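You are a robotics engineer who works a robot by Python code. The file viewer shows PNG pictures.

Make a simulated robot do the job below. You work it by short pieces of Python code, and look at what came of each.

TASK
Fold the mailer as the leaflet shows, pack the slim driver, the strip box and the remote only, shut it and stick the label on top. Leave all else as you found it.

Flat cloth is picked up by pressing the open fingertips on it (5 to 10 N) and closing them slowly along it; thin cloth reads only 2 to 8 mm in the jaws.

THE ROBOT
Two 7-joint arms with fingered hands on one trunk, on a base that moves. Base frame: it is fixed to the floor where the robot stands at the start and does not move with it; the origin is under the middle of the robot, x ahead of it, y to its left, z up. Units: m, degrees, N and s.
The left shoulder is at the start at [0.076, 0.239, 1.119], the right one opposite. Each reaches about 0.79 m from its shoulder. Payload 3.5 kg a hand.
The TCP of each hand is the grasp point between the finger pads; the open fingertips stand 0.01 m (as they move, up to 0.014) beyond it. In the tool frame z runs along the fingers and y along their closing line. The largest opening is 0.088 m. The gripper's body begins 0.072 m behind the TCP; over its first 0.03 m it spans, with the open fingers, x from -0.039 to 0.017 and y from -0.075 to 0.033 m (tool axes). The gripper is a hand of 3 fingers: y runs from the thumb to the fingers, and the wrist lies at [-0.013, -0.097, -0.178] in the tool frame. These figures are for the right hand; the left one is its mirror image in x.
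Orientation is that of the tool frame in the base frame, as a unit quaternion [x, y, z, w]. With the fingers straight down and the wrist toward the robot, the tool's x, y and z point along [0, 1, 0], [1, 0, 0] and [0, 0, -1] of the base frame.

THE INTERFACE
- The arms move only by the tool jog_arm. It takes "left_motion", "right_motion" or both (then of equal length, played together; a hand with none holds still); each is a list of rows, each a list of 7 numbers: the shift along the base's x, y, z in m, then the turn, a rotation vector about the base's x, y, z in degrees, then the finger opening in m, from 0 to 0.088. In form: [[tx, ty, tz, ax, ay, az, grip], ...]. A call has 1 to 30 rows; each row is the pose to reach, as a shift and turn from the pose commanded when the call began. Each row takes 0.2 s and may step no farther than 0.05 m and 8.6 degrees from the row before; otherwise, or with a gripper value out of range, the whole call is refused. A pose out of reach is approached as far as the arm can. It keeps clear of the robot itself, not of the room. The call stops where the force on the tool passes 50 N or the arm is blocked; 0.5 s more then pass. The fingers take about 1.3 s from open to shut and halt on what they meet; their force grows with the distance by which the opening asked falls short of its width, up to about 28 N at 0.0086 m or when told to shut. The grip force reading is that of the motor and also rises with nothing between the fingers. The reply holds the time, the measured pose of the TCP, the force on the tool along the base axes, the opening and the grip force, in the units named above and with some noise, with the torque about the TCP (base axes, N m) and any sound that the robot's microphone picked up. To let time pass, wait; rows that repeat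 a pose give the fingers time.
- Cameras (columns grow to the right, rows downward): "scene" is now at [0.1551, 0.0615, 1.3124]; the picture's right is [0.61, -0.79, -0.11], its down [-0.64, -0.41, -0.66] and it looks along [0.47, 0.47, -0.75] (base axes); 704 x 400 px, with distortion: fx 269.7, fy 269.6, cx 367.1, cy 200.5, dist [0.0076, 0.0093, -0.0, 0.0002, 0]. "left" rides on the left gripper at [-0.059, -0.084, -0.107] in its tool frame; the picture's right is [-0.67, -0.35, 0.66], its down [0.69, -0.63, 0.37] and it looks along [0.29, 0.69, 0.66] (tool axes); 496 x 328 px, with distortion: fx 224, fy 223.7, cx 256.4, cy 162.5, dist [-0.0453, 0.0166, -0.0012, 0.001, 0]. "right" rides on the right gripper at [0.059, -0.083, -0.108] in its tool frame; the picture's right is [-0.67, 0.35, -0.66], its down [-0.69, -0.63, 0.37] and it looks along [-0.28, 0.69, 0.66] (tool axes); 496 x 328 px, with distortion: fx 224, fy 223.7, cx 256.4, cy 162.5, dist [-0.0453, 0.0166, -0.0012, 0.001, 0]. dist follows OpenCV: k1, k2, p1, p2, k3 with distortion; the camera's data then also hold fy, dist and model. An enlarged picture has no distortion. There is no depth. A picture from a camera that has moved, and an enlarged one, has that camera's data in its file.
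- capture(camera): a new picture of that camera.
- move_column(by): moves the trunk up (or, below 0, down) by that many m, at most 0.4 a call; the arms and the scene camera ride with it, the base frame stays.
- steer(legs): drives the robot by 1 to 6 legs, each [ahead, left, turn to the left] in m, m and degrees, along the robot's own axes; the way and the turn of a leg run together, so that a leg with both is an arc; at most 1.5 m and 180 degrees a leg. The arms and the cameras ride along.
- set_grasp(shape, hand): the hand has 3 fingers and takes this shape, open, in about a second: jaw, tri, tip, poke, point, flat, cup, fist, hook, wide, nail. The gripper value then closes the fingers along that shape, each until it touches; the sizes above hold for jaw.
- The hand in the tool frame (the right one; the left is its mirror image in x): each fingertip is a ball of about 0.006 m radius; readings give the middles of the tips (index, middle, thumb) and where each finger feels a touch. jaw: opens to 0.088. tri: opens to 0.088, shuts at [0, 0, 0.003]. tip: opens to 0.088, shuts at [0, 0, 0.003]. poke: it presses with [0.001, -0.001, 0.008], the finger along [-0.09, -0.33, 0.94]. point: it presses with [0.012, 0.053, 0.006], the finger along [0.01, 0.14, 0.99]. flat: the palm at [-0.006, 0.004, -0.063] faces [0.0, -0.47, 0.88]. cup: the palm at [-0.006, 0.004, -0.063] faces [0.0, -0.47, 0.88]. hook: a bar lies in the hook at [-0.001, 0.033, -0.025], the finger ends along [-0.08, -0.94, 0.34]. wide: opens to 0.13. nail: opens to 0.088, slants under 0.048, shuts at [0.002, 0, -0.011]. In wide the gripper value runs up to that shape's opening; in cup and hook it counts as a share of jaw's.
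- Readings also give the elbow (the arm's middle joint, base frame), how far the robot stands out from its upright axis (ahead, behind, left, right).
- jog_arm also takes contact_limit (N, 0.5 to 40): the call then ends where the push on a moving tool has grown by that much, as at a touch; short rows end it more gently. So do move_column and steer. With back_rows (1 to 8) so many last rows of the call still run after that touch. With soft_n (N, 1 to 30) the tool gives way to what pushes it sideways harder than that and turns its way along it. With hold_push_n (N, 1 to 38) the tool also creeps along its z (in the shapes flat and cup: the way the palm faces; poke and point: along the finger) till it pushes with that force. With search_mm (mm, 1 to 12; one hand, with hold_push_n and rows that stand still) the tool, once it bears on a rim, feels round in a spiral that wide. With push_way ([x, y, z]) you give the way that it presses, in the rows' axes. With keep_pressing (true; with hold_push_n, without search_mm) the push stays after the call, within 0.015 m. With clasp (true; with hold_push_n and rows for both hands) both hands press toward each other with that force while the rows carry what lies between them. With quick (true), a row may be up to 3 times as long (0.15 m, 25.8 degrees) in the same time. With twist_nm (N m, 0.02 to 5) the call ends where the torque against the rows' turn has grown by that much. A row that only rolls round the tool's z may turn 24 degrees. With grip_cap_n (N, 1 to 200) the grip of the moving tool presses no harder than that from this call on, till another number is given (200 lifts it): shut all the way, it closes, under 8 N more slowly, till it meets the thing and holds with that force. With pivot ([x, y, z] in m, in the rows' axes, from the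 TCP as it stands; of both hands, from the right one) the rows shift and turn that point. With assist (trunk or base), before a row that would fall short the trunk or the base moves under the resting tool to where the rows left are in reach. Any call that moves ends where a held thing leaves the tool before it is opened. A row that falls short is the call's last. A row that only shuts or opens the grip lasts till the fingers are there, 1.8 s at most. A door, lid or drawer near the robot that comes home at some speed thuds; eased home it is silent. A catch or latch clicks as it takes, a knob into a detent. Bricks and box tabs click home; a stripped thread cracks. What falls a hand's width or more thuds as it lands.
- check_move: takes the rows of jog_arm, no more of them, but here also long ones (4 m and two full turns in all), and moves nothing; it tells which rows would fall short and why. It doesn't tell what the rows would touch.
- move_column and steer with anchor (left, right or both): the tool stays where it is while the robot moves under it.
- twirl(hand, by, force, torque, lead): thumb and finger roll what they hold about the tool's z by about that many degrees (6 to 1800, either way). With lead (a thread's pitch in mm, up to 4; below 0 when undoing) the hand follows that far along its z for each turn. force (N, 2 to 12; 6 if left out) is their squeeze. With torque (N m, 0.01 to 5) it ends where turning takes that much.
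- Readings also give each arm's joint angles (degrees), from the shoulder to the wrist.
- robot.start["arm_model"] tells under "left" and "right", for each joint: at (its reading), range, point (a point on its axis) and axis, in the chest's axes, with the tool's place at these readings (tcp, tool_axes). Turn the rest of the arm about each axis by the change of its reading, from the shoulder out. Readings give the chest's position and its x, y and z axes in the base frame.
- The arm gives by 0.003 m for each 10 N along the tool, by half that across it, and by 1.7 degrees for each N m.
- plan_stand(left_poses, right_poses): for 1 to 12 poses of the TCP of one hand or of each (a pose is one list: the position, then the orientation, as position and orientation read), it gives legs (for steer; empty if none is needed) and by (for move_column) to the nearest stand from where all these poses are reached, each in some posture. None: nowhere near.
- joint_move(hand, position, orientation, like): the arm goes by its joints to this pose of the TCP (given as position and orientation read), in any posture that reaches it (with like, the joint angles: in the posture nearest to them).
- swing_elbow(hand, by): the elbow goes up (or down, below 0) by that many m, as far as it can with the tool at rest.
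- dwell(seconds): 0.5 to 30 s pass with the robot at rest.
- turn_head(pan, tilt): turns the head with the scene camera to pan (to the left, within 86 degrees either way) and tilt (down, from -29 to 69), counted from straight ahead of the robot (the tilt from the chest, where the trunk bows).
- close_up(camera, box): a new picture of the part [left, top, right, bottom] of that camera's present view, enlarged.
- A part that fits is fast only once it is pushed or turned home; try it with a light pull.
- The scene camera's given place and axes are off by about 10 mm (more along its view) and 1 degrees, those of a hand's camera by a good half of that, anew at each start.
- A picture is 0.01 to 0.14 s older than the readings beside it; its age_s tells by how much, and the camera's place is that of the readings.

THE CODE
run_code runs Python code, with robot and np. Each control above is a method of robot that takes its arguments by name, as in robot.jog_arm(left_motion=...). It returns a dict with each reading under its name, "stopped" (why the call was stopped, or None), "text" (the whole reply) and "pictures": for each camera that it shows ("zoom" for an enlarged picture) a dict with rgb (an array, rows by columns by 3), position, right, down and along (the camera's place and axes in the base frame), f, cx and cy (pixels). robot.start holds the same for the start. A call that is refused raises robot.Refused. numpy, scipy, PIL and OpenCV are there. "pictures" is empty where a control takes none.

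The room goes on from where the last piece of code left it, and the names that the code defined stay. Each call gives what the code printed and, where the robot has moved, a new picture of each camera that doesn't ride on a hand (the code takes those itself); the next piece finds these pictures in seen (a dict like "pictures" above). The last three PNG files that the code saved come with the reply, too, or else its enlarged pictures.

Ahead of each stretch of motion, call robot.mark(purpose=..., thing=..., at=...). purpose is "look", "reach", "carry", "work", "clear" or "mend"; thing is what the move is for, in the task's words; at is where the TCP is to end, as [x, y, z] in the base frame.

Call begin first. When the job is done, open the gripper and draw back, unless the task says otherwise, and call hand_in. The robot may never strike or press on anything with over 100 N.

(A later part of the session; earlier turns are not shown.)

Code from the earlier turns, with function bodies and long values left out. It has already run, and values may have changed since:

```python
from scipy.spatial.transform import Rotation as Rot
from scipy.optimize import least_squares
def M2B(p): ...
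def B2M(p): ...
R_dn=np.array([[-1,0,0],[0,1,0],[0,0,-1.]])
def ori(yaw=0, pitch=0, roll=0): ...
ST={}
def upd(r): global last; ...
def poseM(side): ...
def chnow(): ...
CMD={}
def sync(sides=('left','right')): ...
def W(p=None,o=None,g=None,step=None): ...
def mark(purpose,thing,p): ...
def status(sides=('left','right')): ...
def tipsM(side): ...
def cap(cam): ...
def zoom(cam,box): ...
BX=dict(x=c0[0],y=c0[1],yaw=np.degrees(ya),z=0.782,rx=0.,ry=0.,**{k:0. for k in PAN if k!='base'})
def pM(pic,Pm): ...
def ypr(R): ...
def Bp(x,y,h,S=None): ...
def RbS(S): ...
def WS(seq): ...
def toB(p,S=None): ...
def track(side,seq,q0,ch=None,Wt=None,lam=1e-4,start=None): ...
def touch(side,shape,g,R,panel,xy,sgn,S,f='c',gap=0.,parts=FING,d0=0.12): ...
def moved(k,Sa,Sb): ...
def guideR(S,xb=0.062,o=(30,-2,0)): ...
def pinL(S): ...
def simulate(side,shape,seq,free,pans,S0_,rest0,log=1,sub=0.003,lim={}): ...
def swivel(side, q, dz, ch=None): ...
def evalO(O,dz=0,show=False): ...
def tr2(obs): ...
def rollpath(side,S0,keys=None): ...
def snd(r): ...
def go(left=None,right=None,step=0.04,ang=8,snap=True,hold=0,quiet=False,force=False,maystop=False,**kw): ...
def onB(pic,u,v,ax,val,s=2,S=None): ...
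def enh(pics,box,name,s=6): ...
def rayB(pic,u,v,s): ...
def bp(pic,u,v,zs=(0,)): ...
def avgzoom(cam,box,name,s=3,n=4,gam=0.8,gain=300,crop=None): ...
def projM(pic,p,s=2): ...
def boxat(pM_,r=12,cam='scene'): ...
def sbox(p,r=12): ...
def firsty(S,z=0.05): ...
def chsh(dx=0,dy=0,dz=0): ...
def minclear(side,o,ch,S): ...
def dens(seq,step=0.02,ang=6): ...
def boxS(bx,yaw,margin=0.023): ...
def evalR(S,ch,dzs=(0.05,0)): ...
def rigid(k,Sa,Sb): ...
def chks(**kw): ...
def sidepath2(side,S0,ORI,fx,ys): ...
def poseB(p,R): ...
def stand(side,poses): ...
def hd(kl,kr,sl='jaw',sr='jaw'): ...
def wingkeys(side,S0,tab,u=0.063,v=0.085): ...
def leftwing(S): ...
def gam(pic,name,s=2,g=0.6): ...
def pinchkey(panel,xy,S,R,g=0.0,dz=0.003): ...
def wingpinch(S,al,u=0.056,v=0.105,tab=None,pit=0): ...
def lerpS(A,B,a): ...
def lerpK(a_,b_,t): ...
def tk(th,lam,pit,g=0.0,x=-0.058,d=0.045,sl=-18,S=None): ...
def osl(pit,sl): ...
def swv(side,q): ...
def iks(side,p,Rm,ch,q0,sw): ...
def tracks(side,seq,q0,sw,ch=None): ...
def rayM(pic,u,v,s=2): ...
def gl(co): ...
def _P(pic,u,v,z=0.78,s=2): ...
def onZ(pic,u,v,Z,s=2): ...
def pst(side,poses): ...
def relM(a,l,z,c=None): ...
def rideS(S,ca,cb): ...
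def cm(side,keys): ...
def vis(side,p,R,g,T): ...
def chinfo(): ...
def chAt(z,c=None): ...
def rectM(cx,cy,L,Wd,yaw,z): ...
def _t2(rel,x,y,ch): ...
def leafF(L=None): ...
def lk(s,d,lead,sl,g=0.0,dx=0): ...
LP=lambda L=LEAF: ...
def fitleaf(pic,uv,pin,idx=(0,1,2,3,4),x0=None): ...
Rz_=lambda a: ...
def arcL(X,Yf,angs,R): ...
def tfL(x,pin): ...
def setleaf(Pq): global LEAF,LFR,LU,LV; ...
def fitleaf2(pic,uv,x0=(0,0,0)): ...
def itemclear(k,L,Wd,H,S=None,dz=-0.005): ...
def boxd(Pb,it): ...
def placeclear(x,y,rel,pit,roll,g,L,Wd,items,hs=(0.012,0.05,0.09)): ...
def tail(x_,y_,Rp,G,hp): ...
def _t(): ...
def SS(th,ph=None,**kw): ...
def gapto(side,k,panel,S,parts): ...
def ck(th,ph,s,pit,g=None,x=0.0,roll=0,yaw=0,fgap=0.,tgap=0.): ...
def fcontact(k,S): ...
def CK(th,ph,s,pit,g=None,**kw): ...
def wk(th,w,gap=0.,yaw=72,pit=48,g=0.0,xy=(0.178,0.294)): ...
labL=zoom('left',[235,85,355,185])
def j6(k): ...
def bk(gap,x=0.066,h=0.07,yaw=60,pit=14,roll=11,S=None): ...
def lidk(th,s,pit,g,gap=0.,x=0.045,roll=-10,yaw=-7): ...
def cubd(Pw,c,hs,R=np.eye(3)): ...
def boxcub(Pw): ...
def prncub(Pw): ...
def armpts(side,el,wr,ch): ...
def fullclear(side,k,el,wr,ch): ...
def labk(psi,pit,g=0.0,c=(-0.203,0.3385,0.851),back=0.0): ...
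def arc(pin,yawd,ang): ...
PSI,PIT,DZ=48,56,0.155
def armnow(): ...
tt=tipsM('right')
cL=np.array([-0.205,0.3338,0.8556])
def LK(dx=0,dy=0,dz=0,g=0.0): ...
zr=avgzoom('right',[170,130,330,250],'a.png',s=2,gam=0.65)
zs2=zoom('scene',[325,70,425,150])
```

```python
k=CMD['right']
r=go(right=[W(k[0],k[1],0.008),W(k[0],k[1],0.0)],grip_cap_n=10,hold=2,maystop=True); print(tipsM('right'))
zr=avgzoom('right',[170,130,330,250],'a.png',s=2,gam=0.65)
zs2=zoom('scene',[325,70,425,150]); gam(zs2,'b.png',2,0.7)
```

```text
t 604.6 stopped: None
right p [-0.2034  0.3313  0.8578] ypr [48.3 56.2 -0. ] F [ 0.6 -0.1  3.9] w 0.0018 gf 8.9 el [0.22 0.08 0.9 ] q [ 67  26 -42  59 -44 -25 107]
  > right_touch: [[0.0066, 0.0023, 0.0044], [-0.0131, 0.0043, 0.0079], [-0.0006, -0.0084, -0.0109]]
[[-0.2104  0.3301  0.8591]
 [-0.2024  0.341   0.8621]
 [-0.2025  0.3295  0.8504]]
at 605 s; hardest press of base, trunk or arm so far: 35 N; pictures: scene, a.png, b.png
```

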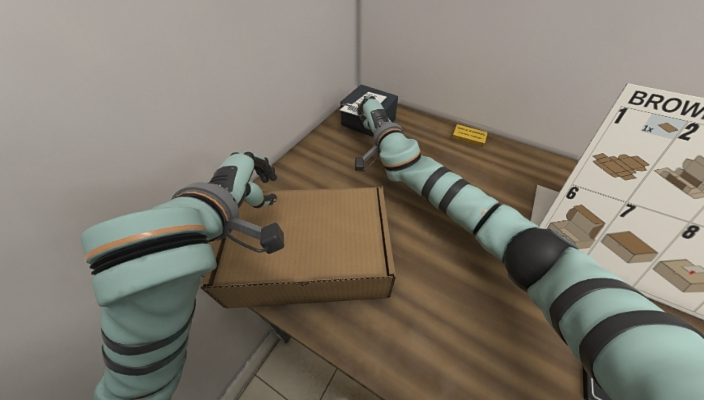

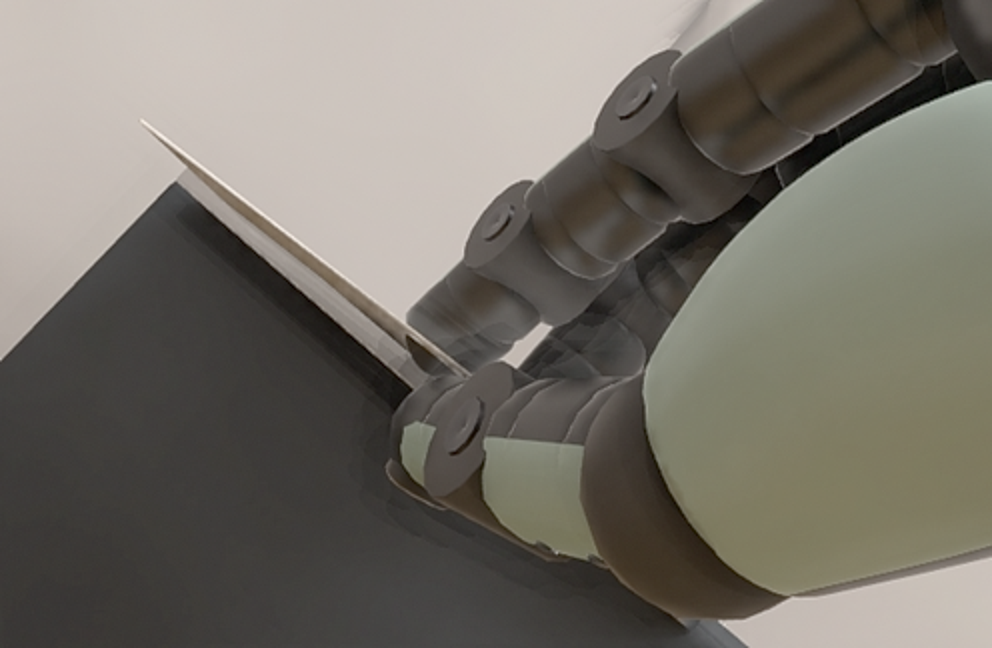

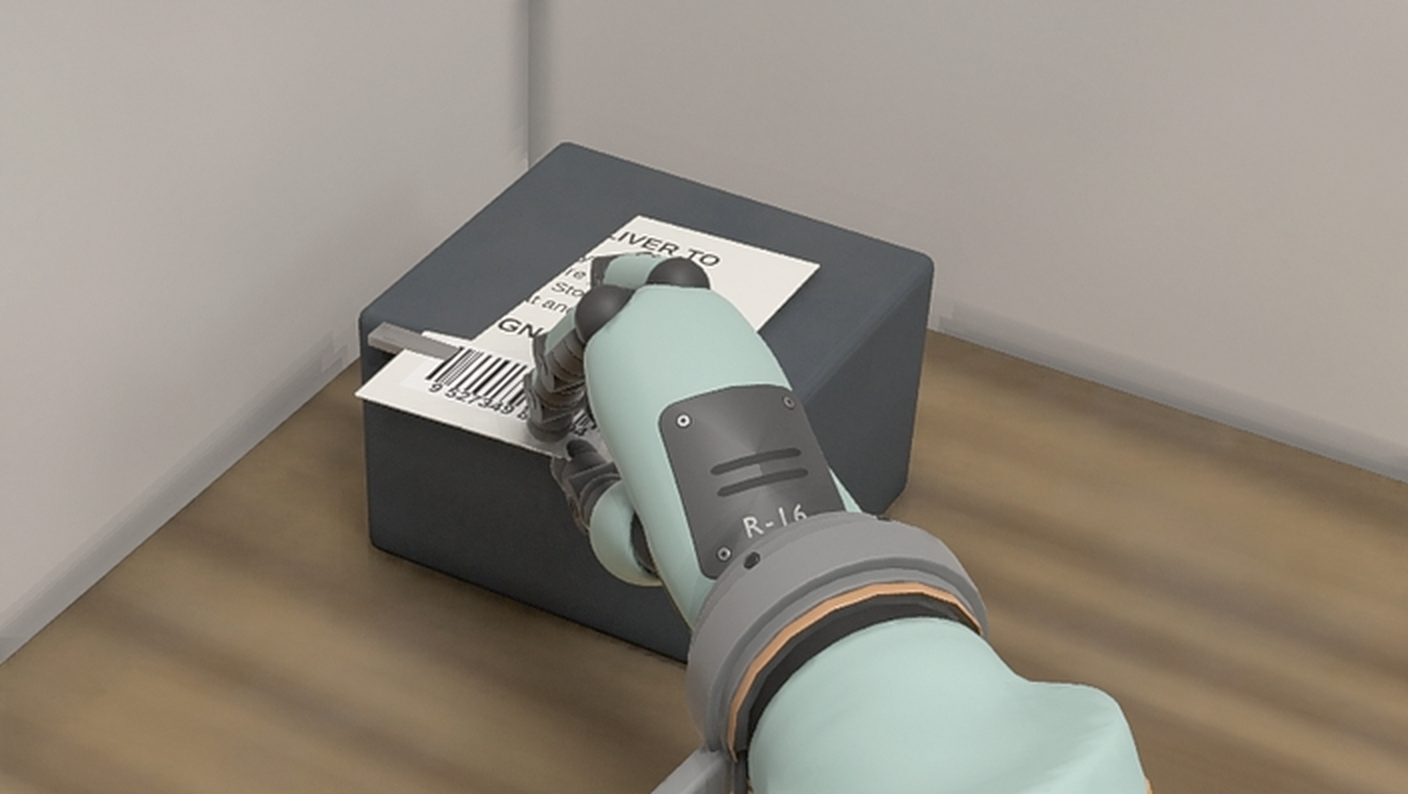

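```python
k=CMD['right']
mark('carry','label',Bp(0.04,-0.047,0.11))
r=go(right=[W(k[0]+[0,-0.001,0.004],k[1],0.0,0.002),W(k[0]+[0.001,-0.004,0.014],ori(PSI,PIT+3,0),0.0,0.004)],maystop=True); print(tipsM('right'))
zr=avgzoom('right',[150,110,350,270],'a.png',s=2,gam=0.65)
zs2=zoom('scene',[325,70,425,150]); gam(zs2,'b.png',2,0.7)
```

```text
t 606.3 stopped: None
right p [-0.2025  0.3284  0.8719] ypr [48.1 59.  -0. ] F [-0.8  0.4 -0.3] w 0.0 gf 6.7 el [0.22 0.09 0.9 ] q [ 66  27 -42  61 -47 -27 111]
  > right_touch: [[0.0045, -0.0019, 0.0036], [-0.0115, 0.0011, 0.0064], [0.0001, -0.0038, -0.0004]]
[[-0.2088  0.3266  0.8718]
 [-0.1995  0.3388  0.875 ]
 [-0.201   0.3276  0.8652]]
at 606 s; hardest press of base, trunk or arm so far: 35 N; pictures: scene, a.png, b.png
```

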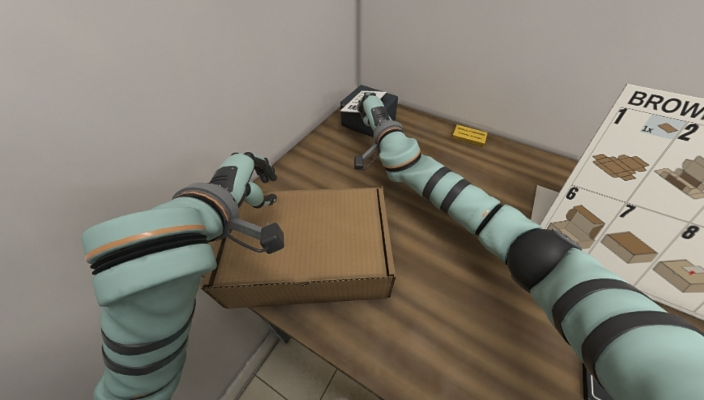

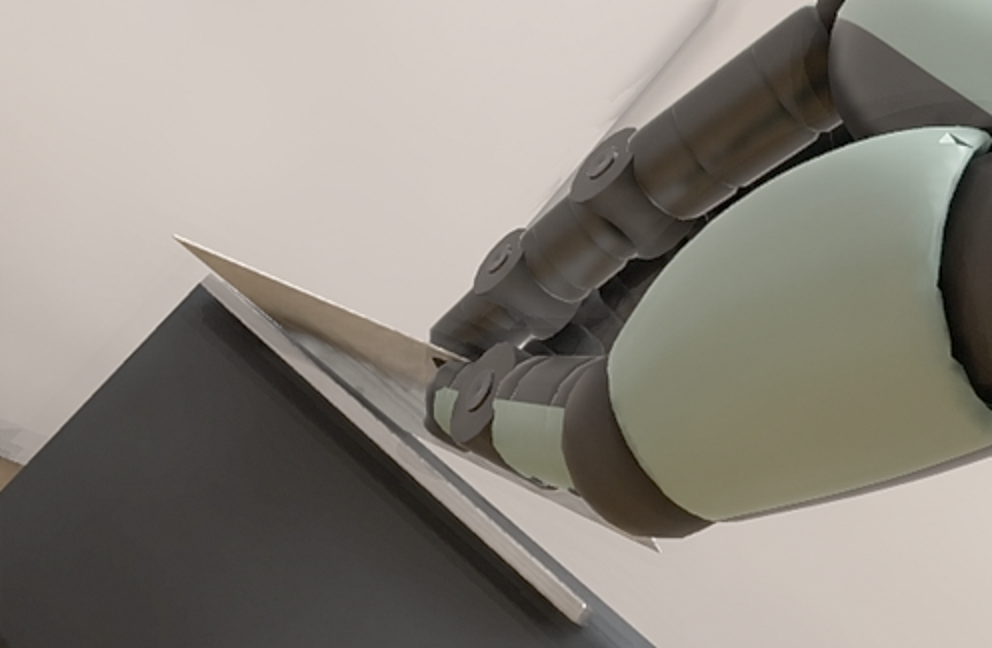

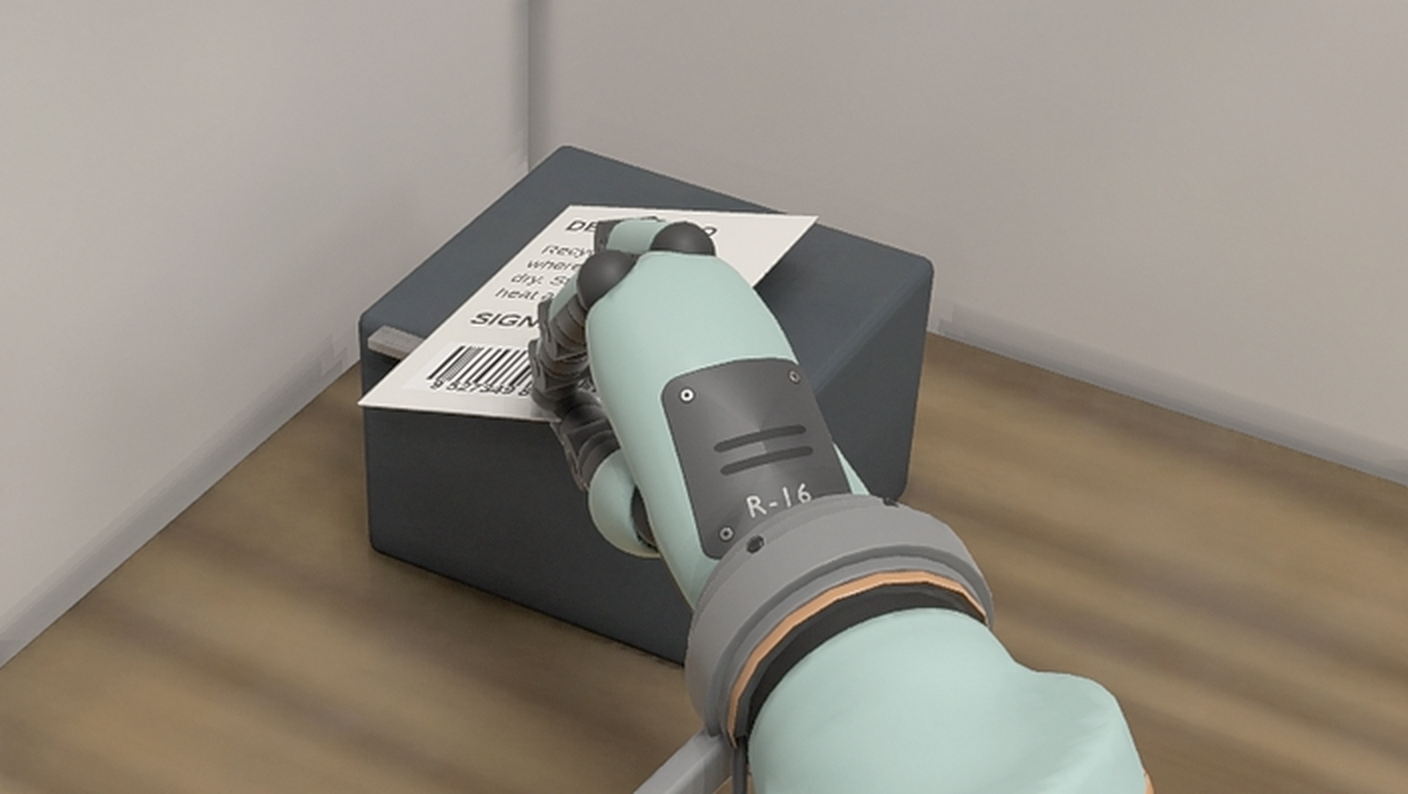

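```python
k=CMD['right']
seq=[k,(k[0]+[0.006,-0.003,0.03],ori(PSI,64,0),0.0),(k[0]+[0.035,-0.01,0.085],ori(PSI+2,68,0),0.0)]
def showR(seq,step=0.03,ang=6,ch=None,q0=None,side='right'):
    ch=ch or chnow(); dA=dens(seq,step,ang); o=track(side,dA,np.array(ST[side+'_joint angles']) if q0 is None else q0,ch)
    for kk,(q_,el,e,wr) in zip(dA,o): print(kk[0].round(3),q_.round().astype(int),'sw %.0f'%swv(side,q_),('ERR%.3f'%e if e>0.002 else ''),el.round(2),{a:(float(b[0]),b[1]) if isinstance(b,tuple) else float(b) for a,b in fullclear(side,kk,el,wr,ch).items() if (b[0] if isinstance(b,tuple) else b)<0.06})
    return o[-1][0]
showR(seq)
r=go(right=[W(*seq[1],0.008),W(*seq[2],0.015)],maystop=True); print(tipsM('right'))
pr=cap('right'); gam(pr,'a.png',2,0.7)
zs2=zoom('scene',[325,40,445,150]); gam(zs2,'b.png',2,0.7)
pl=cap('left'); gam(pl,'c.png',2,0.7)
```

```text
[-0.202  0.328  0.871] [ 66  26 -42  60 -48 -27 112] sw 61  [0.22 0.09 0.9 ] {'hbox': (0.009, 'wrist'), 'hprn': (0.0187, 'ttip'), 'htab': 0.038, 'abox': 0.013, 'atab': 0.042}
[-0.199  0.327  0.886] [ 66  27 -41  62 -51 -28 113] sw 59  [0.22 0.09 0.9 ] {'hbox': (0.009, 'wrist'), 'hprn': (0.0299, 'ttip'), 'htab': 0.044, 'abox': 0.013, 'atab': 0.048}
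[-0.196  0.325  0.901] [ 65  27 -40  65 -53 -29 115] sw 59  [0.23 0.09 0.9 ] {'hbox': (0.01, 'wrist'), 'hprn': (0.0432, 'ttip'), 'htab': 0.05, 'abox': 0.014, 'atab': 0.052}
[-0.186  0.323  0.92 ] [ 64  30 -39  69 -50 -29 112] sw 59  [0.24 0.09 0.9 ] {'hbox': (0.017, 'wrist'), 'abox': 0.021, 'atab': 0.054}
[-0.177  0.32   0.938] [ 64  32 -39  74 -47 -30 110] sw 60  [0.25 0.1  0.9 ] {'hbox': (0.027, 'wrist'), 'abox': 0.031, 'atab': 0.057}
[-0.167  0.318  0.956] [ 63  35 -39  78 -44 -30 109] sw 60  [0.27 0.1  0.91] {'hbox': (0.04, 'wrist'), 'abox': 0.043}
t 608.5 stopped: None
right p [-0.168   0.3176  0.9571] ypr [50.4 68.   0.1] F [ 0.   0.3 -0.2] w 0.0 gf 7.3 el [0.26 0.1  0.91] q [ 63  35 -37  79 -43 -29 107]
  > right_touch: [[0.0047, -0.0034, 0.003], [-0.0109, 0.001, 0.0033], [0.001, -0.0015, 0.0014]]
[[-0.1736  0.3153  0.9577]
 [-0.165   0.3279  0.9609]
 [-0.168   0.3174  0.9514]]
at 609 s; hardest press of base, trunk or arm so far: 35 N; pictures: scene, a.png, b.png, c.png
```

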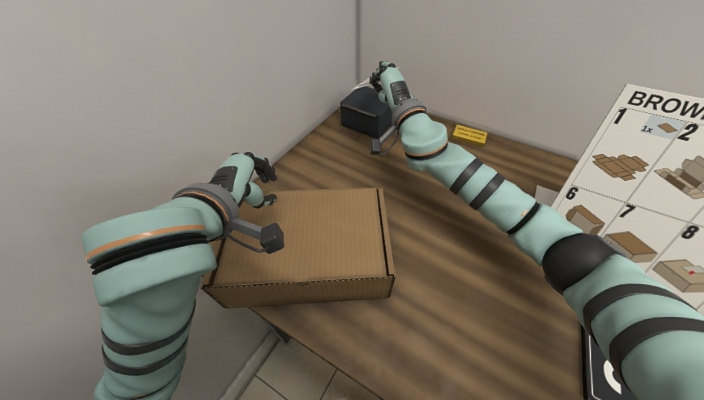

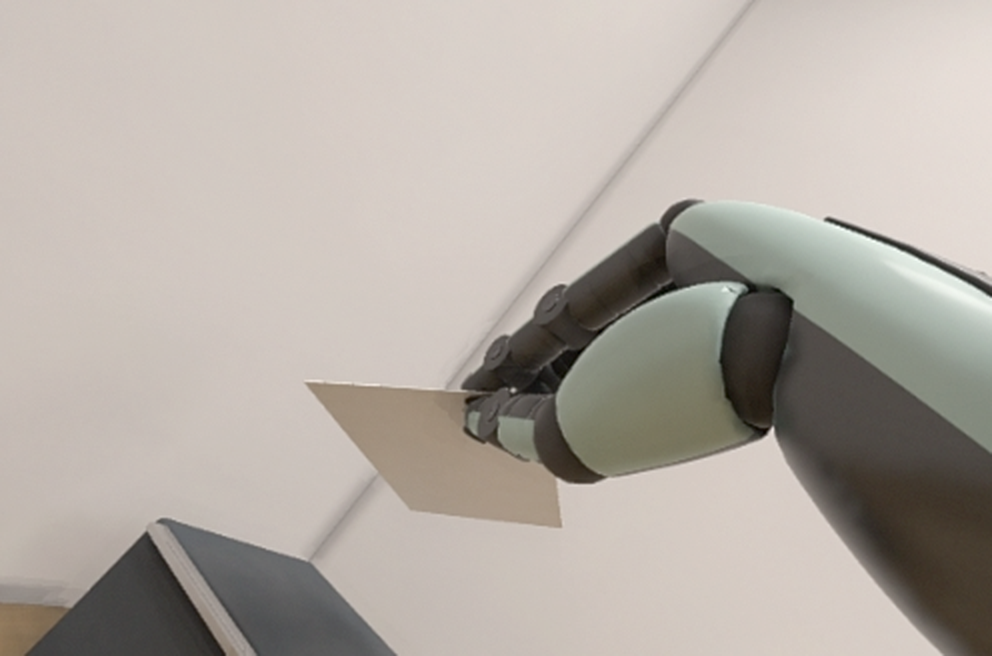

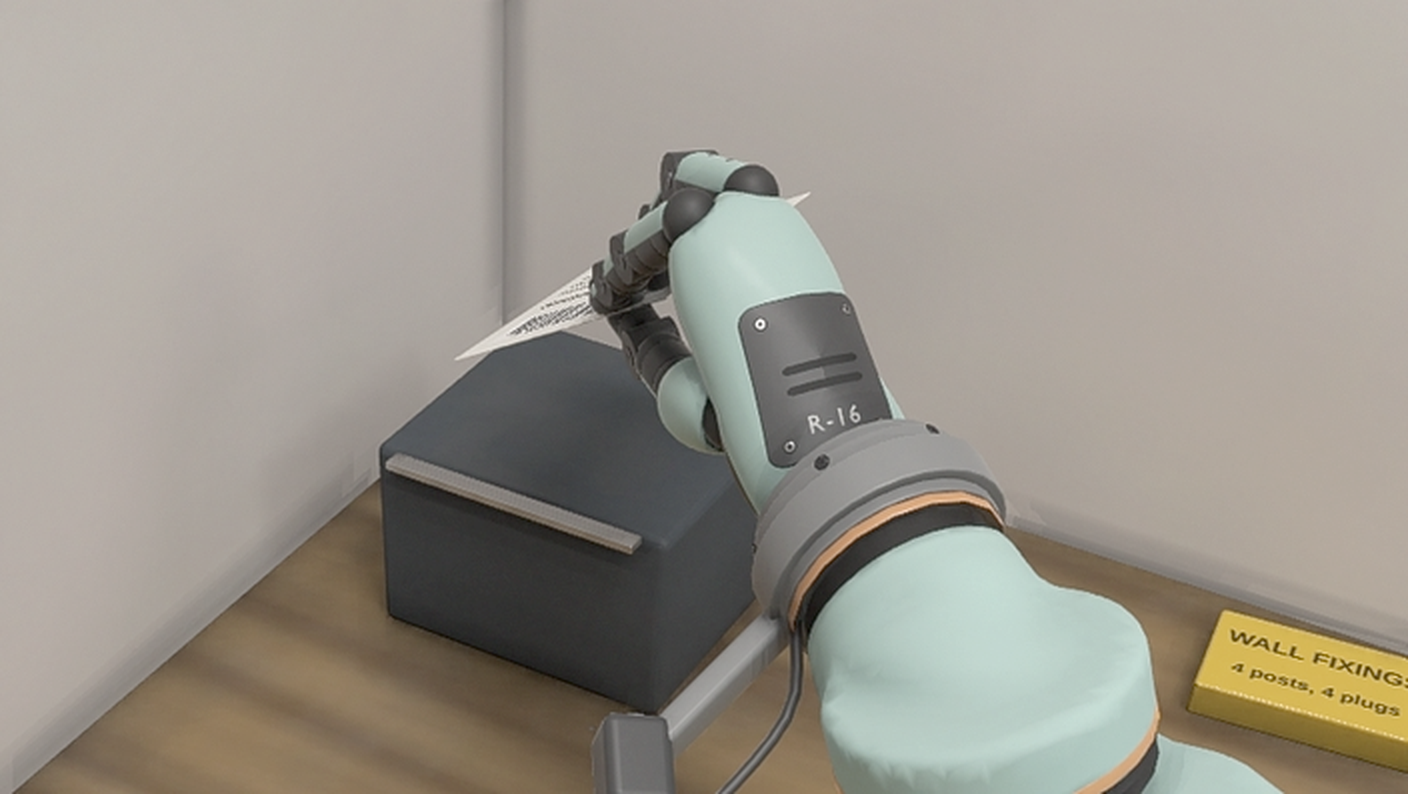

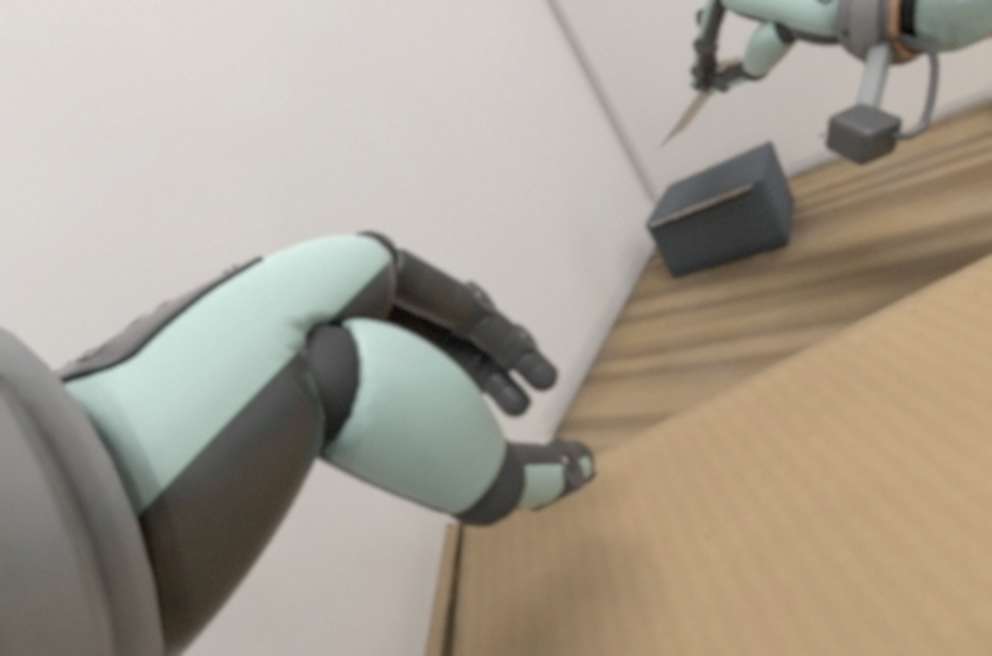

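```python
LW,LL=0.0772,0.1168
LC={'NL':(-LW/2,-LL/2,0),'NR':(LW/2,-LL/2,0),'FR':(LW/2,LL/2,0),'FL':(-LW/2,LL/2,0)}
def fitlab(obs,R0,t0,pin=None,wpin=0.3):
    def pose(x): return Rot.from_rotvec(np.radians(x[:3])).as_matrix()@R0,t0+x[3:]/1000
    def f(x):
        R,t=pose(x); e=[]
        for pic,c,uv in obs:
            p=R@np.array(LC[c] if isinstance(c,str) else c)+t; dist=np.linalg.norm(M2B(p)-pic['position'])
            e+=list((pM(pic,p)[0]-((np.array(uv)+.5)/2-.5))/pic['f']*dist*1000)
        if pin is not None: e.append(((pin-t)@R)[2]*1000*wpin)
        return np.r_[e,x*0.002]
    s=least_squares(f,np.zeros(6)); R,t=pose(s.x); print('res mm',s.fun[:-6].round(1)); return R,t
def labinfo(R,t):
    print('ypr(ZXY)',Rot.from_matrix(R).as_euler('ZXY',degrees=True).round(1),'centre',t.round(4),{k:(R@np.array(v)+t).round(3).tolist() for k,v in LC.items()})
pH,RH=poseM('right')[:2]; tt=tipsM('right'); pinp=((tt[0]+tt[1])/2+tt[2])/2
R0=Rot.from_euler('ZXY',[0,-10,-25],degrees=True).as_matrix()
RLb,tLb=fitlab([(pr,'NL',(304,380)),(pr,'FL',(411,510)),(pr,'FR',(562,528)),(zs2,'NL',(455,360)),(zs2,'FR',(810,193)),(pl,'NL',(663,145))],R0,pinp+[-0.02,0.045,-0.015],pinp)
labinfo(RLb,tLb)
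print('tips in label frame',((tt-tLb)@RLb).round(4))
RHL=RH.T@RLb; tHL=RH.T@(tLb-pH); print('label axes in tool\n',RHL.round(3),tHL.round(4))
```

```text
res mm [ 2.9 -0.5 -1.6 -0.4  0.9  0.   2.4  2.3  0.9 -0.3 -3.6  2.1  0.6]
ypr(ZXY) [  4.4  -8.7 -28. ] centre [-0.184   0.361   0.9401] {'NL': [-0.213, 0.298, 0.931], 'NR': [-0.146, 0.309, 0.967], 'FR': [-0.155, 0.424, 0.949], 'FL': [-0.222, 0.413, 0.913]}
tips in label frame [[ 0.0109 -0.0485  0.006 ]
 [ 0.0217 -0.0372  0.0058]
 [ 0.0132 -0.0459 -0.002 ]]
label axes in tool
 [[-0.665 -0.71   0.232]
 [ 0.212  0.118  0.97 ]
 [-0.717  0.694  0.072]] [-0.0232 -0.0008  0.0434]
at 609 s; hardest press of base, trunk or arm so far: 35 N; pictures: none, as the robot has not moved
```

```python
ZL=0.0862   # lid top over the box frame at the label's far edge
pinL=((pinp-tLb)@RLb)*[1,1,0]; pinT=RH.T@(RLb@pinL+tLb-pH); print(pinL.round(4),pinT.round(4))
def labpose(beta,gam_=0,lift=0,dx=0,dy=0,dyaw=0):
    R=RbS(BX)@Rot.from_euler('ZXY',[dyaw,-beta,-gam_],degrees=True).as_matrix()
    far=Bp(0.020+dx,LL/2+dy,ZL+lift+LW/2*abs(np.sin(np.radians(gam_))))
    return R,far-R@np.array([0,LL/2,0])
def handfree(R,t): Rh=R@RHL.T; return (t-Rh@tHL,Rh,0.0)
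def handlev(R,t,Rh): return (R@pinL+t-Rh@pinT,Rh,0.0)
ch=chAt(1.19)
# hand angle as at the pick-up, relative to the flat label
Rflat=RbS(BX)@ori(PSI+1-2,57,0)
kTD=handfree(*labpose(28,6)); kEnd=handlev(*labpose(8.5),Rflat)
def ypr(R): 
    e=Rot.from_matrix(R@R_dn.T).as_euler('ZYX',degrees=True); return np.array([e[0],e[2],e[1]]).round(1)
print('TD',toB(kTD[0]).round(3),ypr(kTD[1]),'End',toB(kEnd[0]).round(3),ypr(kEnd[1]))
k0=(CMD['right'][0]+[0,0,0.131],CMD['right'][1],0.0)
for sw in (45,60):
    q,el,e,wr=iks('right',k0[0],k0[1],ch,np.array(ST['right_joint angles']),sw); print('--- sw',sw)
    kAb=handfree(*labpose(28,6,0.02))
    seq=[k0,(np.array([-0.06,0.15,1.04]),Rot.from_rotvec(Rot.from_matrix(kAb[1]@k0[1].T).as_rotvec()*0.5).as_matrix()@k0[1],0.0),kAb,kTD,kEnd]
    showR(seq,0.06,10,ch,q)
```

```text
[ 0.0147 -0.0444  0.    ] [-0.0015 -0.0029  0.0021]
TD [ 0.035 -0.032  0.144] [71.2 68.1 28.4] End [ 0.034 -0.044  0.105] [79.3 57.  -0. ]
--- sw 45
[-0.167  0.318  1.087] [ 59  21 -28  56 -80 -15 127] sw 45  [0.24 0.04 1.05] {}
[-0.14   0.276  1.075] [ 51  26 -30  74 -53 -19 106] sw 47  [0.28 0.04 1.02] {}
[-0.114  0.234  1.064] [ 43  31 -32  88 -43 -24 104] sw 50  [0.33 0.03 1.  ] {}
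[-0.087  0.192  1.052] [ 36  34 -33  99 -39 -27 104] sw 50  [0.36 0.02 0.98] {}
[-0.06  0.15  1.04] [ 29  35 -32 109 -38 -29 105] sw 49  [ 0.4  -0.    0.97] {}
[-0.062  0.106  1.016] [ 23  31 -33 112 -44 -27 107] sw 44  [ 0.4  -0.03  0.94] {}
[-0.064  0.062  0.993] [ 17  26 -35 113 -52 -24 109] sw 37  [ 0.4  -0.07  0.92] {}
[-0.066  0.019  0.969] [ 10  20 -35 113 -64 -19 114] sw 27  [ 0.4  -0.12  0.9 ] {'hbox': (0.048, 'wrist'), 'abox': 0.052, 'atab': 0.055}
[-0.068 -0.025  0.946] [  3  13 -36 111 -87 -12 129] sw 16  [ 0.4  -0.17  0.89] {'hbox': (0.036, 'wrist'), 'abox': 0.055, 'atab': 0.045}
[-0.068 -0.025  0.926] [  5  16 -39 108 -98 -18 146] sw 21  [ 0.4  -0.15  0.89] {'hbox': (0.02, 'wrist'), 'htab': 0.057, 'abox': 0.048, 'atab': 0.047}
[-0.067 -0.028  0.916] [  6  19 -40 108 -99 -15 141] sw 25  [ 0.41 -0.14  0.9 ] {'hbox': (0.017, 'wrist'), 'htab': 0.056, 'abox': 0.047, 'atab': 0.051}
[-0.066 -0.031  0.906] [   7   20  -40  108 -100  -10  134] sw 28  [ 0.41 -0.13  0.9 ] {'hbox': (0.014, 'wrist'), 'htab': 0.056, 'abox': 0.046, 'atab': 0.053}
[-0.064 -0.033  0.897] [   6   20  -38  108 -101   -3  126] sw 27  [ 0.42 -0.13  0.9 ] {'hbox': (0.01, 'thumb'), 'htab': 0.058, 'abox': 0.046, 'atab': 0.053}
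[-0.063 -0.036  0.887] [   4   18  -34  108 -109    7  119] sw 23  [ 0.41 -0.15  0.89] {'hbox': (0.003, 'thumb'), 'abox': 0.046, 'atab': 0.05}
--- sw 60
[-0.167  0.318  1.087] [ 63  26 -41  56 -70 -23 133] sw 60  [0.25 0.06 1.07] {}
[-0.14   0.276  1.075] [ 54  32 -40  74 -52 -26 119] sw 59  [0.29 0.06 1.04] {}
[-0.114  0.234  1.064] [ 47  36 -41  88 -44 -31 116] sw 60  [0.33 0.05 1.02] {}
[-0.087  0.192  1.052] [ 40  39 -40  99 -41 -34 116] sw 59  [0.37 0.04 1.  ] {}
[-0.06  0.15  1.04] [ 33  41 -39 109 -41 -35 117] sw 58  [0.4  0.02 0.99] {}
[-0.062  0.106  1.016] [ 28  37 -41 112 -46 -35 120] sw 54  [ 0.41 -0.    0.97] {}
[-0.064  0.062  0.993] [ 23  33 -43 113 -54 -35 123] sw 49  [ 0.41 -0.03  0.94] {}
[-0.066  0.019  0.969] [ 18  29 -45 113 -63 -33 129] sw 43  [ 0.41 -0.06  0.92] {'hbox': (0.048, 'wrist'), 'abox': 0.052}
[-0.068 -0.025  0.946] [ 14  26 -49 112 -74 -33 138] sw 37  [ 0.41 -0.09  0.91] {'hbox': (0.036, 'wrist'), 'abox': 0.055}
[-0.068 -0.025  0.926] [ 13  25 -50 108 -81 -34 146] sw 38  [ 0.41 -0.09  0.91] {'hbox': (0.02, 'wrist'), 'htab': 0.057, 'abox': 0.048}
[-0.067 -0.028  0.916] [ 15  28 -52 108 -81 -31 141] sw 43  [ 0.41 -0.08  0.92] {'hbox': (0.017, 'wrist'), 'htab': 0.056, 'abox': 0.047}
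[-0.066 -0.031  0.906] [ 17  31 -53 109 -80 -29 134] sw 47  [ 0.42 -0.06  0.93] {'hbox': (0.014, 'wrist'), 'htab': 0.056, 'abox': 0.046}
[-0.064 -0.033  0.897] [ 19  34 -55 109 -77 -26 126] sw 52  [ 0.42 -0.05  0.93] {'hbox': (0.01, 'thumb'), 'htab': 0.058, 'abox': 0.046}
[-0.063 -0.036  0.887] [ 22  36 -57 109 -73 -24 117] sw 56  [ 0.42 -0.03  0.94] {'hbox': (0.003, 'thumb'), 'abox': 0.046}
at 609 s; hardest press of base, trunk or arm so far: 35 N; pictures: none, as the robot has not moved
```

```python
r=upd(robot.move_column(by=0.13)); sync(); status(); print(armnow()); chinfo()
pr=cap('right'); gam(pr,'a.png',2,0.7)
```

```text
t 610.7 stopped: None
left p [-0.1829 -0.0054  1.0544] ypr [ 32.5  27.8 -15.2] F [-0.3 -0.5  0.5] w 0.0194 gf 0.1 el [-0.18 -0.36  0.95] q [  35   16  -21  126   32 -104   77]
right p [-0.1682  0.3178  1.0847] ypr [50.  67.9  0.1] F [-0.5  0.1 -0.6] w 0.0 gf 7.2 el [0.2  0.   1.02] q [ 55   8  -2  56 -36   2  48]
  > right_touch: [[0.0039, -0.0033, 0.0022], [-0.0101, 0.0007, 0.0019], [0.0003, -0.0007, 0.0022]]
{'left': {'hbox': (0.168, 'ttip'), 'hprn': (0.3925, 'itip'), 'htab': 0.258, 'abox': 0.145, 'atab': 0.216, 'awall': 0.114, 'aleaf': 0.565, 'sw': 27}, 'right': {'hbox': (0.145, 'wrist'), 'hprn': (0.2228, 'ttip'), 'htab': 0.22, 'abox': 0.151, 'atab': 0.178, 'awall': 0.297, 'aleaf': 0.205, 'sw': 15}}
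chest z 1.196 fwd 0.001 bow 5.3 shR [ 0.359 -0.206  1.193] shL [-0.034 -0.483  1.192] [-0.273, 0.181] 35 N swv 27 15
at 611 s; hardest press of base, trunk or arm so far: 35 N; pictures: scene, a.png
```

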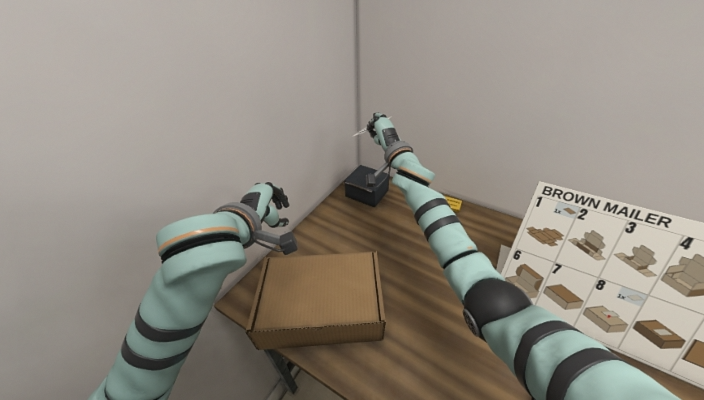

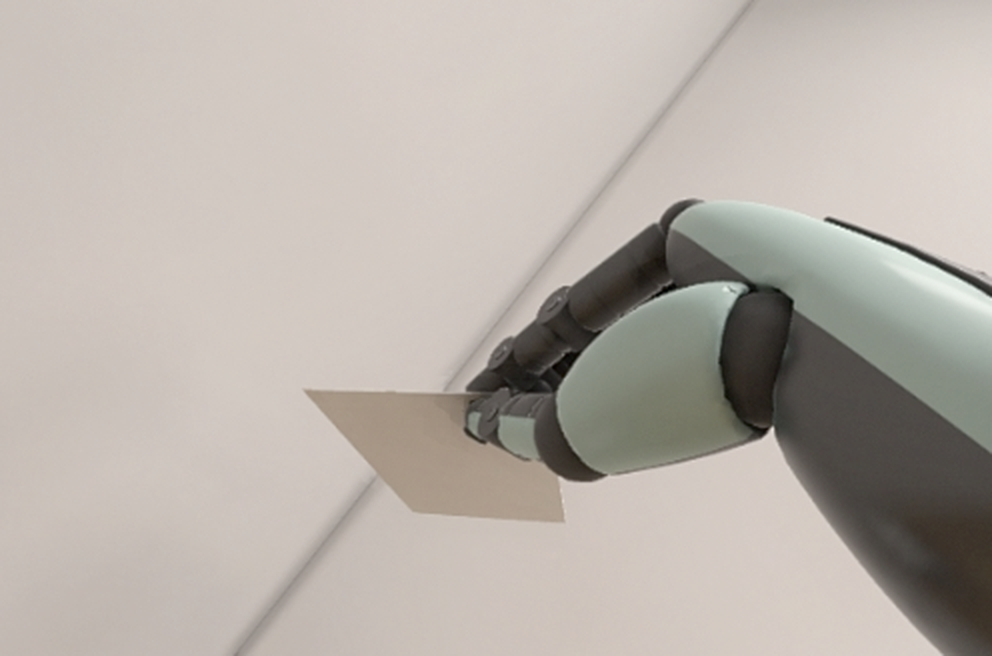

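```python
k0=CMD['right']; kAb=handfree(*labpose(28,6,0.02))
kM=(np.array([-0.06,0.13,1.035]),Rot.from_rotvec(Rot.from_matrix(kAb[1]@k0[1].T).as_rotvec()*0.4).as_matrix()@k0[1],0.0)
q=showR([k0,kM],0.05,10)
print('-- on without swing'); showR([kM,kAb,kTD,kEnd],0.06,10,None,q)
q2,el,e,wr=iks('right',kM[0],kM[1],chnow(),q,68); print('-- swing to',el.round(3)); showR([kM,kAb,kTD,kEnd],0.06,10,None,q2)
```

```text
[-0.168  0.318  1.085] [ 56   7  -1  55 -36   3  47] sw 13  [0.2  0.   1.03] {}
[-0.147  0.28   1.075] [ 47  12 -10  71 -29  -6  54] sw 22  [ 0.24 -0.    0.99] {}
[-0.125  0.243  1.065] [ 39  15 -15  83 -24 -12  57] sw 25  [ 0.28 -0.02  0.97] {}
[-0.103  0.205  1.055] [ 32  16 -17  94 -21 -16  58] sw 26  [ 0.31 -0.03  0.95] {}
[-0.082  0.168  1.045] [ 25  17 -19 103 -20 -18  59] sw 26  [ 0.34 -0.06  0.93] {}
[-0.06   0.13   1.035] [ 19  17 -20 111 -19 -19  59] sw 25  [ 0.36 -0.08  0.92] {}
-- on without swing
[-0.06   0.13   1.035] [ 19  17 -20 111 -19 -19  59] sw 25  [ 0.36 -0.08  0.92] {}
[-0.063  0.078  1.005] [ 11  12 -23 113 -22 -14  59] sw 19  [ 0.37 -0.13  0.9 ] {'atab': 0.056}
[-0.065  0.027  0.976] [  4   8 -26 112 -25  -6  58] sw 11  [ 0.37 -0.17  0.89] {'hbox': (0.052, 'wrist'), 'abox': 0.056, 'atab': 0.05}
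[-0.068 -0.025  0.946] [ -3   4 -29 110 -28   2  55] sw 2  [ 0.38 -0.22  0.89] {'hbox': (0.036, 'wrist'), 'abox': 0.055}
[-0.068 -0.025  0.926] [ -4   2 -27 106 -30   8  53] sw -0  [ 0.37 -0.23  0.89] {'hbox': (0.02, 'wrist'), 'htab': 0.057, 'abox': 0.048}
[-0.067 -0.028  0.916] [ -2   7 -29 106 -31   6  53] sw 7  [ 0.39 -0.2   0.89] {'hbox': (0.017, 'wrist'), 'htab': 0.056, 'abox': 0.047, 'atab': 0.058}
[-0.066 -0.031  0.906] [  1  12 -32 107 -32   5  52] sw 15  [ 0.4  -0.18  0.89] {'hbox': (0.014, 'wrist'), 'htab': 0.056, 'abox': 0.046, 'atab': 0.052}
[-0.064 -0.033  0.897] [  4  17 -35 107 -33   2  52] sw 23  [ 0.41 -0.15  0.9 ] {'hbox': (0.01, 'thumb'), 'htab': 0.058, 'abox': 0.046, 'atab': 0.055}
[-0.063 -0.036  0.887] [  7  22 -39 108 -34  -1  52] sw 31  [ 0.42 -0.12  0.91] {'hbox': (0.003, 'thumb'), 'abox': 0.046}
-- swing to [0.403 0.04  1.016]
[-0.06   0.13   1.035] [ 37  45 -51 112 -41 -49 125] sw 67  [0.4  0.04 1.02] {}
[-0.063  0.078  1.005] [ 32  41 -53 114 -48 -49 130] sw 63  [0.41 0.02 0.99] {}
[-0.065  0.027  0.976] [ 27  37 -56 114 -57 -48 138] sw 58  [ 0.41 -0.01  0.96] {'hbox': (0.052, 'wrist'), 'abox': 0.056}
[-0.068 -0.025  0.946] [ 23  33 -60 111 -67 -48 147] sw 52  [ 0.4  -0.04  0.94] {'hbox': (0.036, 'wrist'), 'abox': 0.055}
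[-0.068 -0.025  0.926] [ 22  32 -62 108 -72 -49 153] sw 53  [ 0.4  -0.04  0.94] {'hbox': (0.02, 'wrist'), 'htab': 0.057, 'abox': 0.048}
[-0.067 -0.028  0.916] [ 25  35 -64 108 -72 -46 148] sw 58  [ 0.41 -0.03  0.95] {'hbox': (0.017, 'wrist'), 'htab': 0.056, 'abox': 0.047}
[-0.066 -0.031  0.906] [ 27  37 -66 108 -72 -44 142] sw 62  [ 0.41 -0.01  0.96] {'hbox': (0.014, 'wrist'), 'htab': 0.056, 'abox': 0.046}
[-0.064 -0.033  0.897] [ 30  39 -69 108 -71 -41 136] sw 67  [ 0.41 -0.    0.97] {'hbox': (0.01, 'thumb'), 'htab': 0.058, 'abox': 0.046}
[-0.063 -0.036  0.887] [ 32  41 -71 109 -68 -39 128] sw 71  [0.4  0.01 0.98] {'hbox': (0.003, 'thumb'), 'abox': 0.046}
at 611 s; hardest press of base, trunk or arm so far: 35 N; pictures: none, as the robot has not moved
```

```python
r=go(right=[W(*kM)],step=0.04)
qn=np.array(ST['right_joint angles']); q,el,e,wr=iks('right',CMD['right'][0],CMD['right'][1],chnow(),qn,61)
by=float(el[2]-ST['right_elbow'][2]); print('by',by)
r=upd(robot.swing_elbow(hand='right',by=by)); sync(['right']); status(['right']); print(armnow()['right'])
r=go(right=[W(*kAb)],step=0.035)
pr=cap('right'); gam(pr,'a.png',2,0.7)
pz=zoom('scene',[240,225,420,365]); gam(pz,'b.png',2,0.8)
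pl=cap('left'); gam(pl,'c.png',2,0.7)
```

```text
t 612.3 stopped: None
right p [-0.0592  0.1299  1.038 ] ypr [58.4 66.8 11. ] F [0.3 0.1 0.3] w 0.0 gf 7.2 el [ 0.37 -0.08  0.92] q [ 19  19 -21 112 -20 -20  62]
  > right_touch: [[0.0022, -0.0034, 0.0027], [-0.0099, -0.0008, 0.0031], [0.0003, -0.0031, 0.0037]]
  resync right [ 0.0008 -0.0001  0.003 ]
by 0.07608809173992648
t 613.6 stopped: None
right p [-0.0594  0.1297  1.0394] ypr [58.5 67.  11.1] F [-0.1 -0.3  0.6] w 0.0 gf 7.3 el [0.4  0.02 1.  ] q [ 33  42 -44 113 -42 -43 117]
  > right_touch: [[0.0031, -0.0027, 0.0025], [-0.0101, 0.0009, 0.0032], [0.0012, -0.0032, 0.003]]
{'hbox': (0.109, 'wrist'), 'hprn': (0.2987, 'mtip'), 'htab': 0.176, 'abox': 0.115, 'atab': 0.151, 'awall': 0.42, 'aleaf': 0.191, 'sw': 60}
t 616.0 stopped: None
right p [-0.0699 -0.0247  0.9427] ypr [70.9 67.7 28.5] F [-0.4 -0.  -0.7] w 0.0 gf 6.9 el [ 0.41 -0.07  0.93] q [ 17  29 -54 111 -72 -40 144]
  > right_touch: [[0.0042, -0.0035, 0.0024], [-0.0115, -0.0002, 0.0037], [0.0011, -0.0041, 0.0035]]
  resync right [-0.0017  0.0003 -0.0031]
at 616 s; hardest press of base, trunk or arm so far: 35 N; pictures: scene, a.png, b.png, c.png
```

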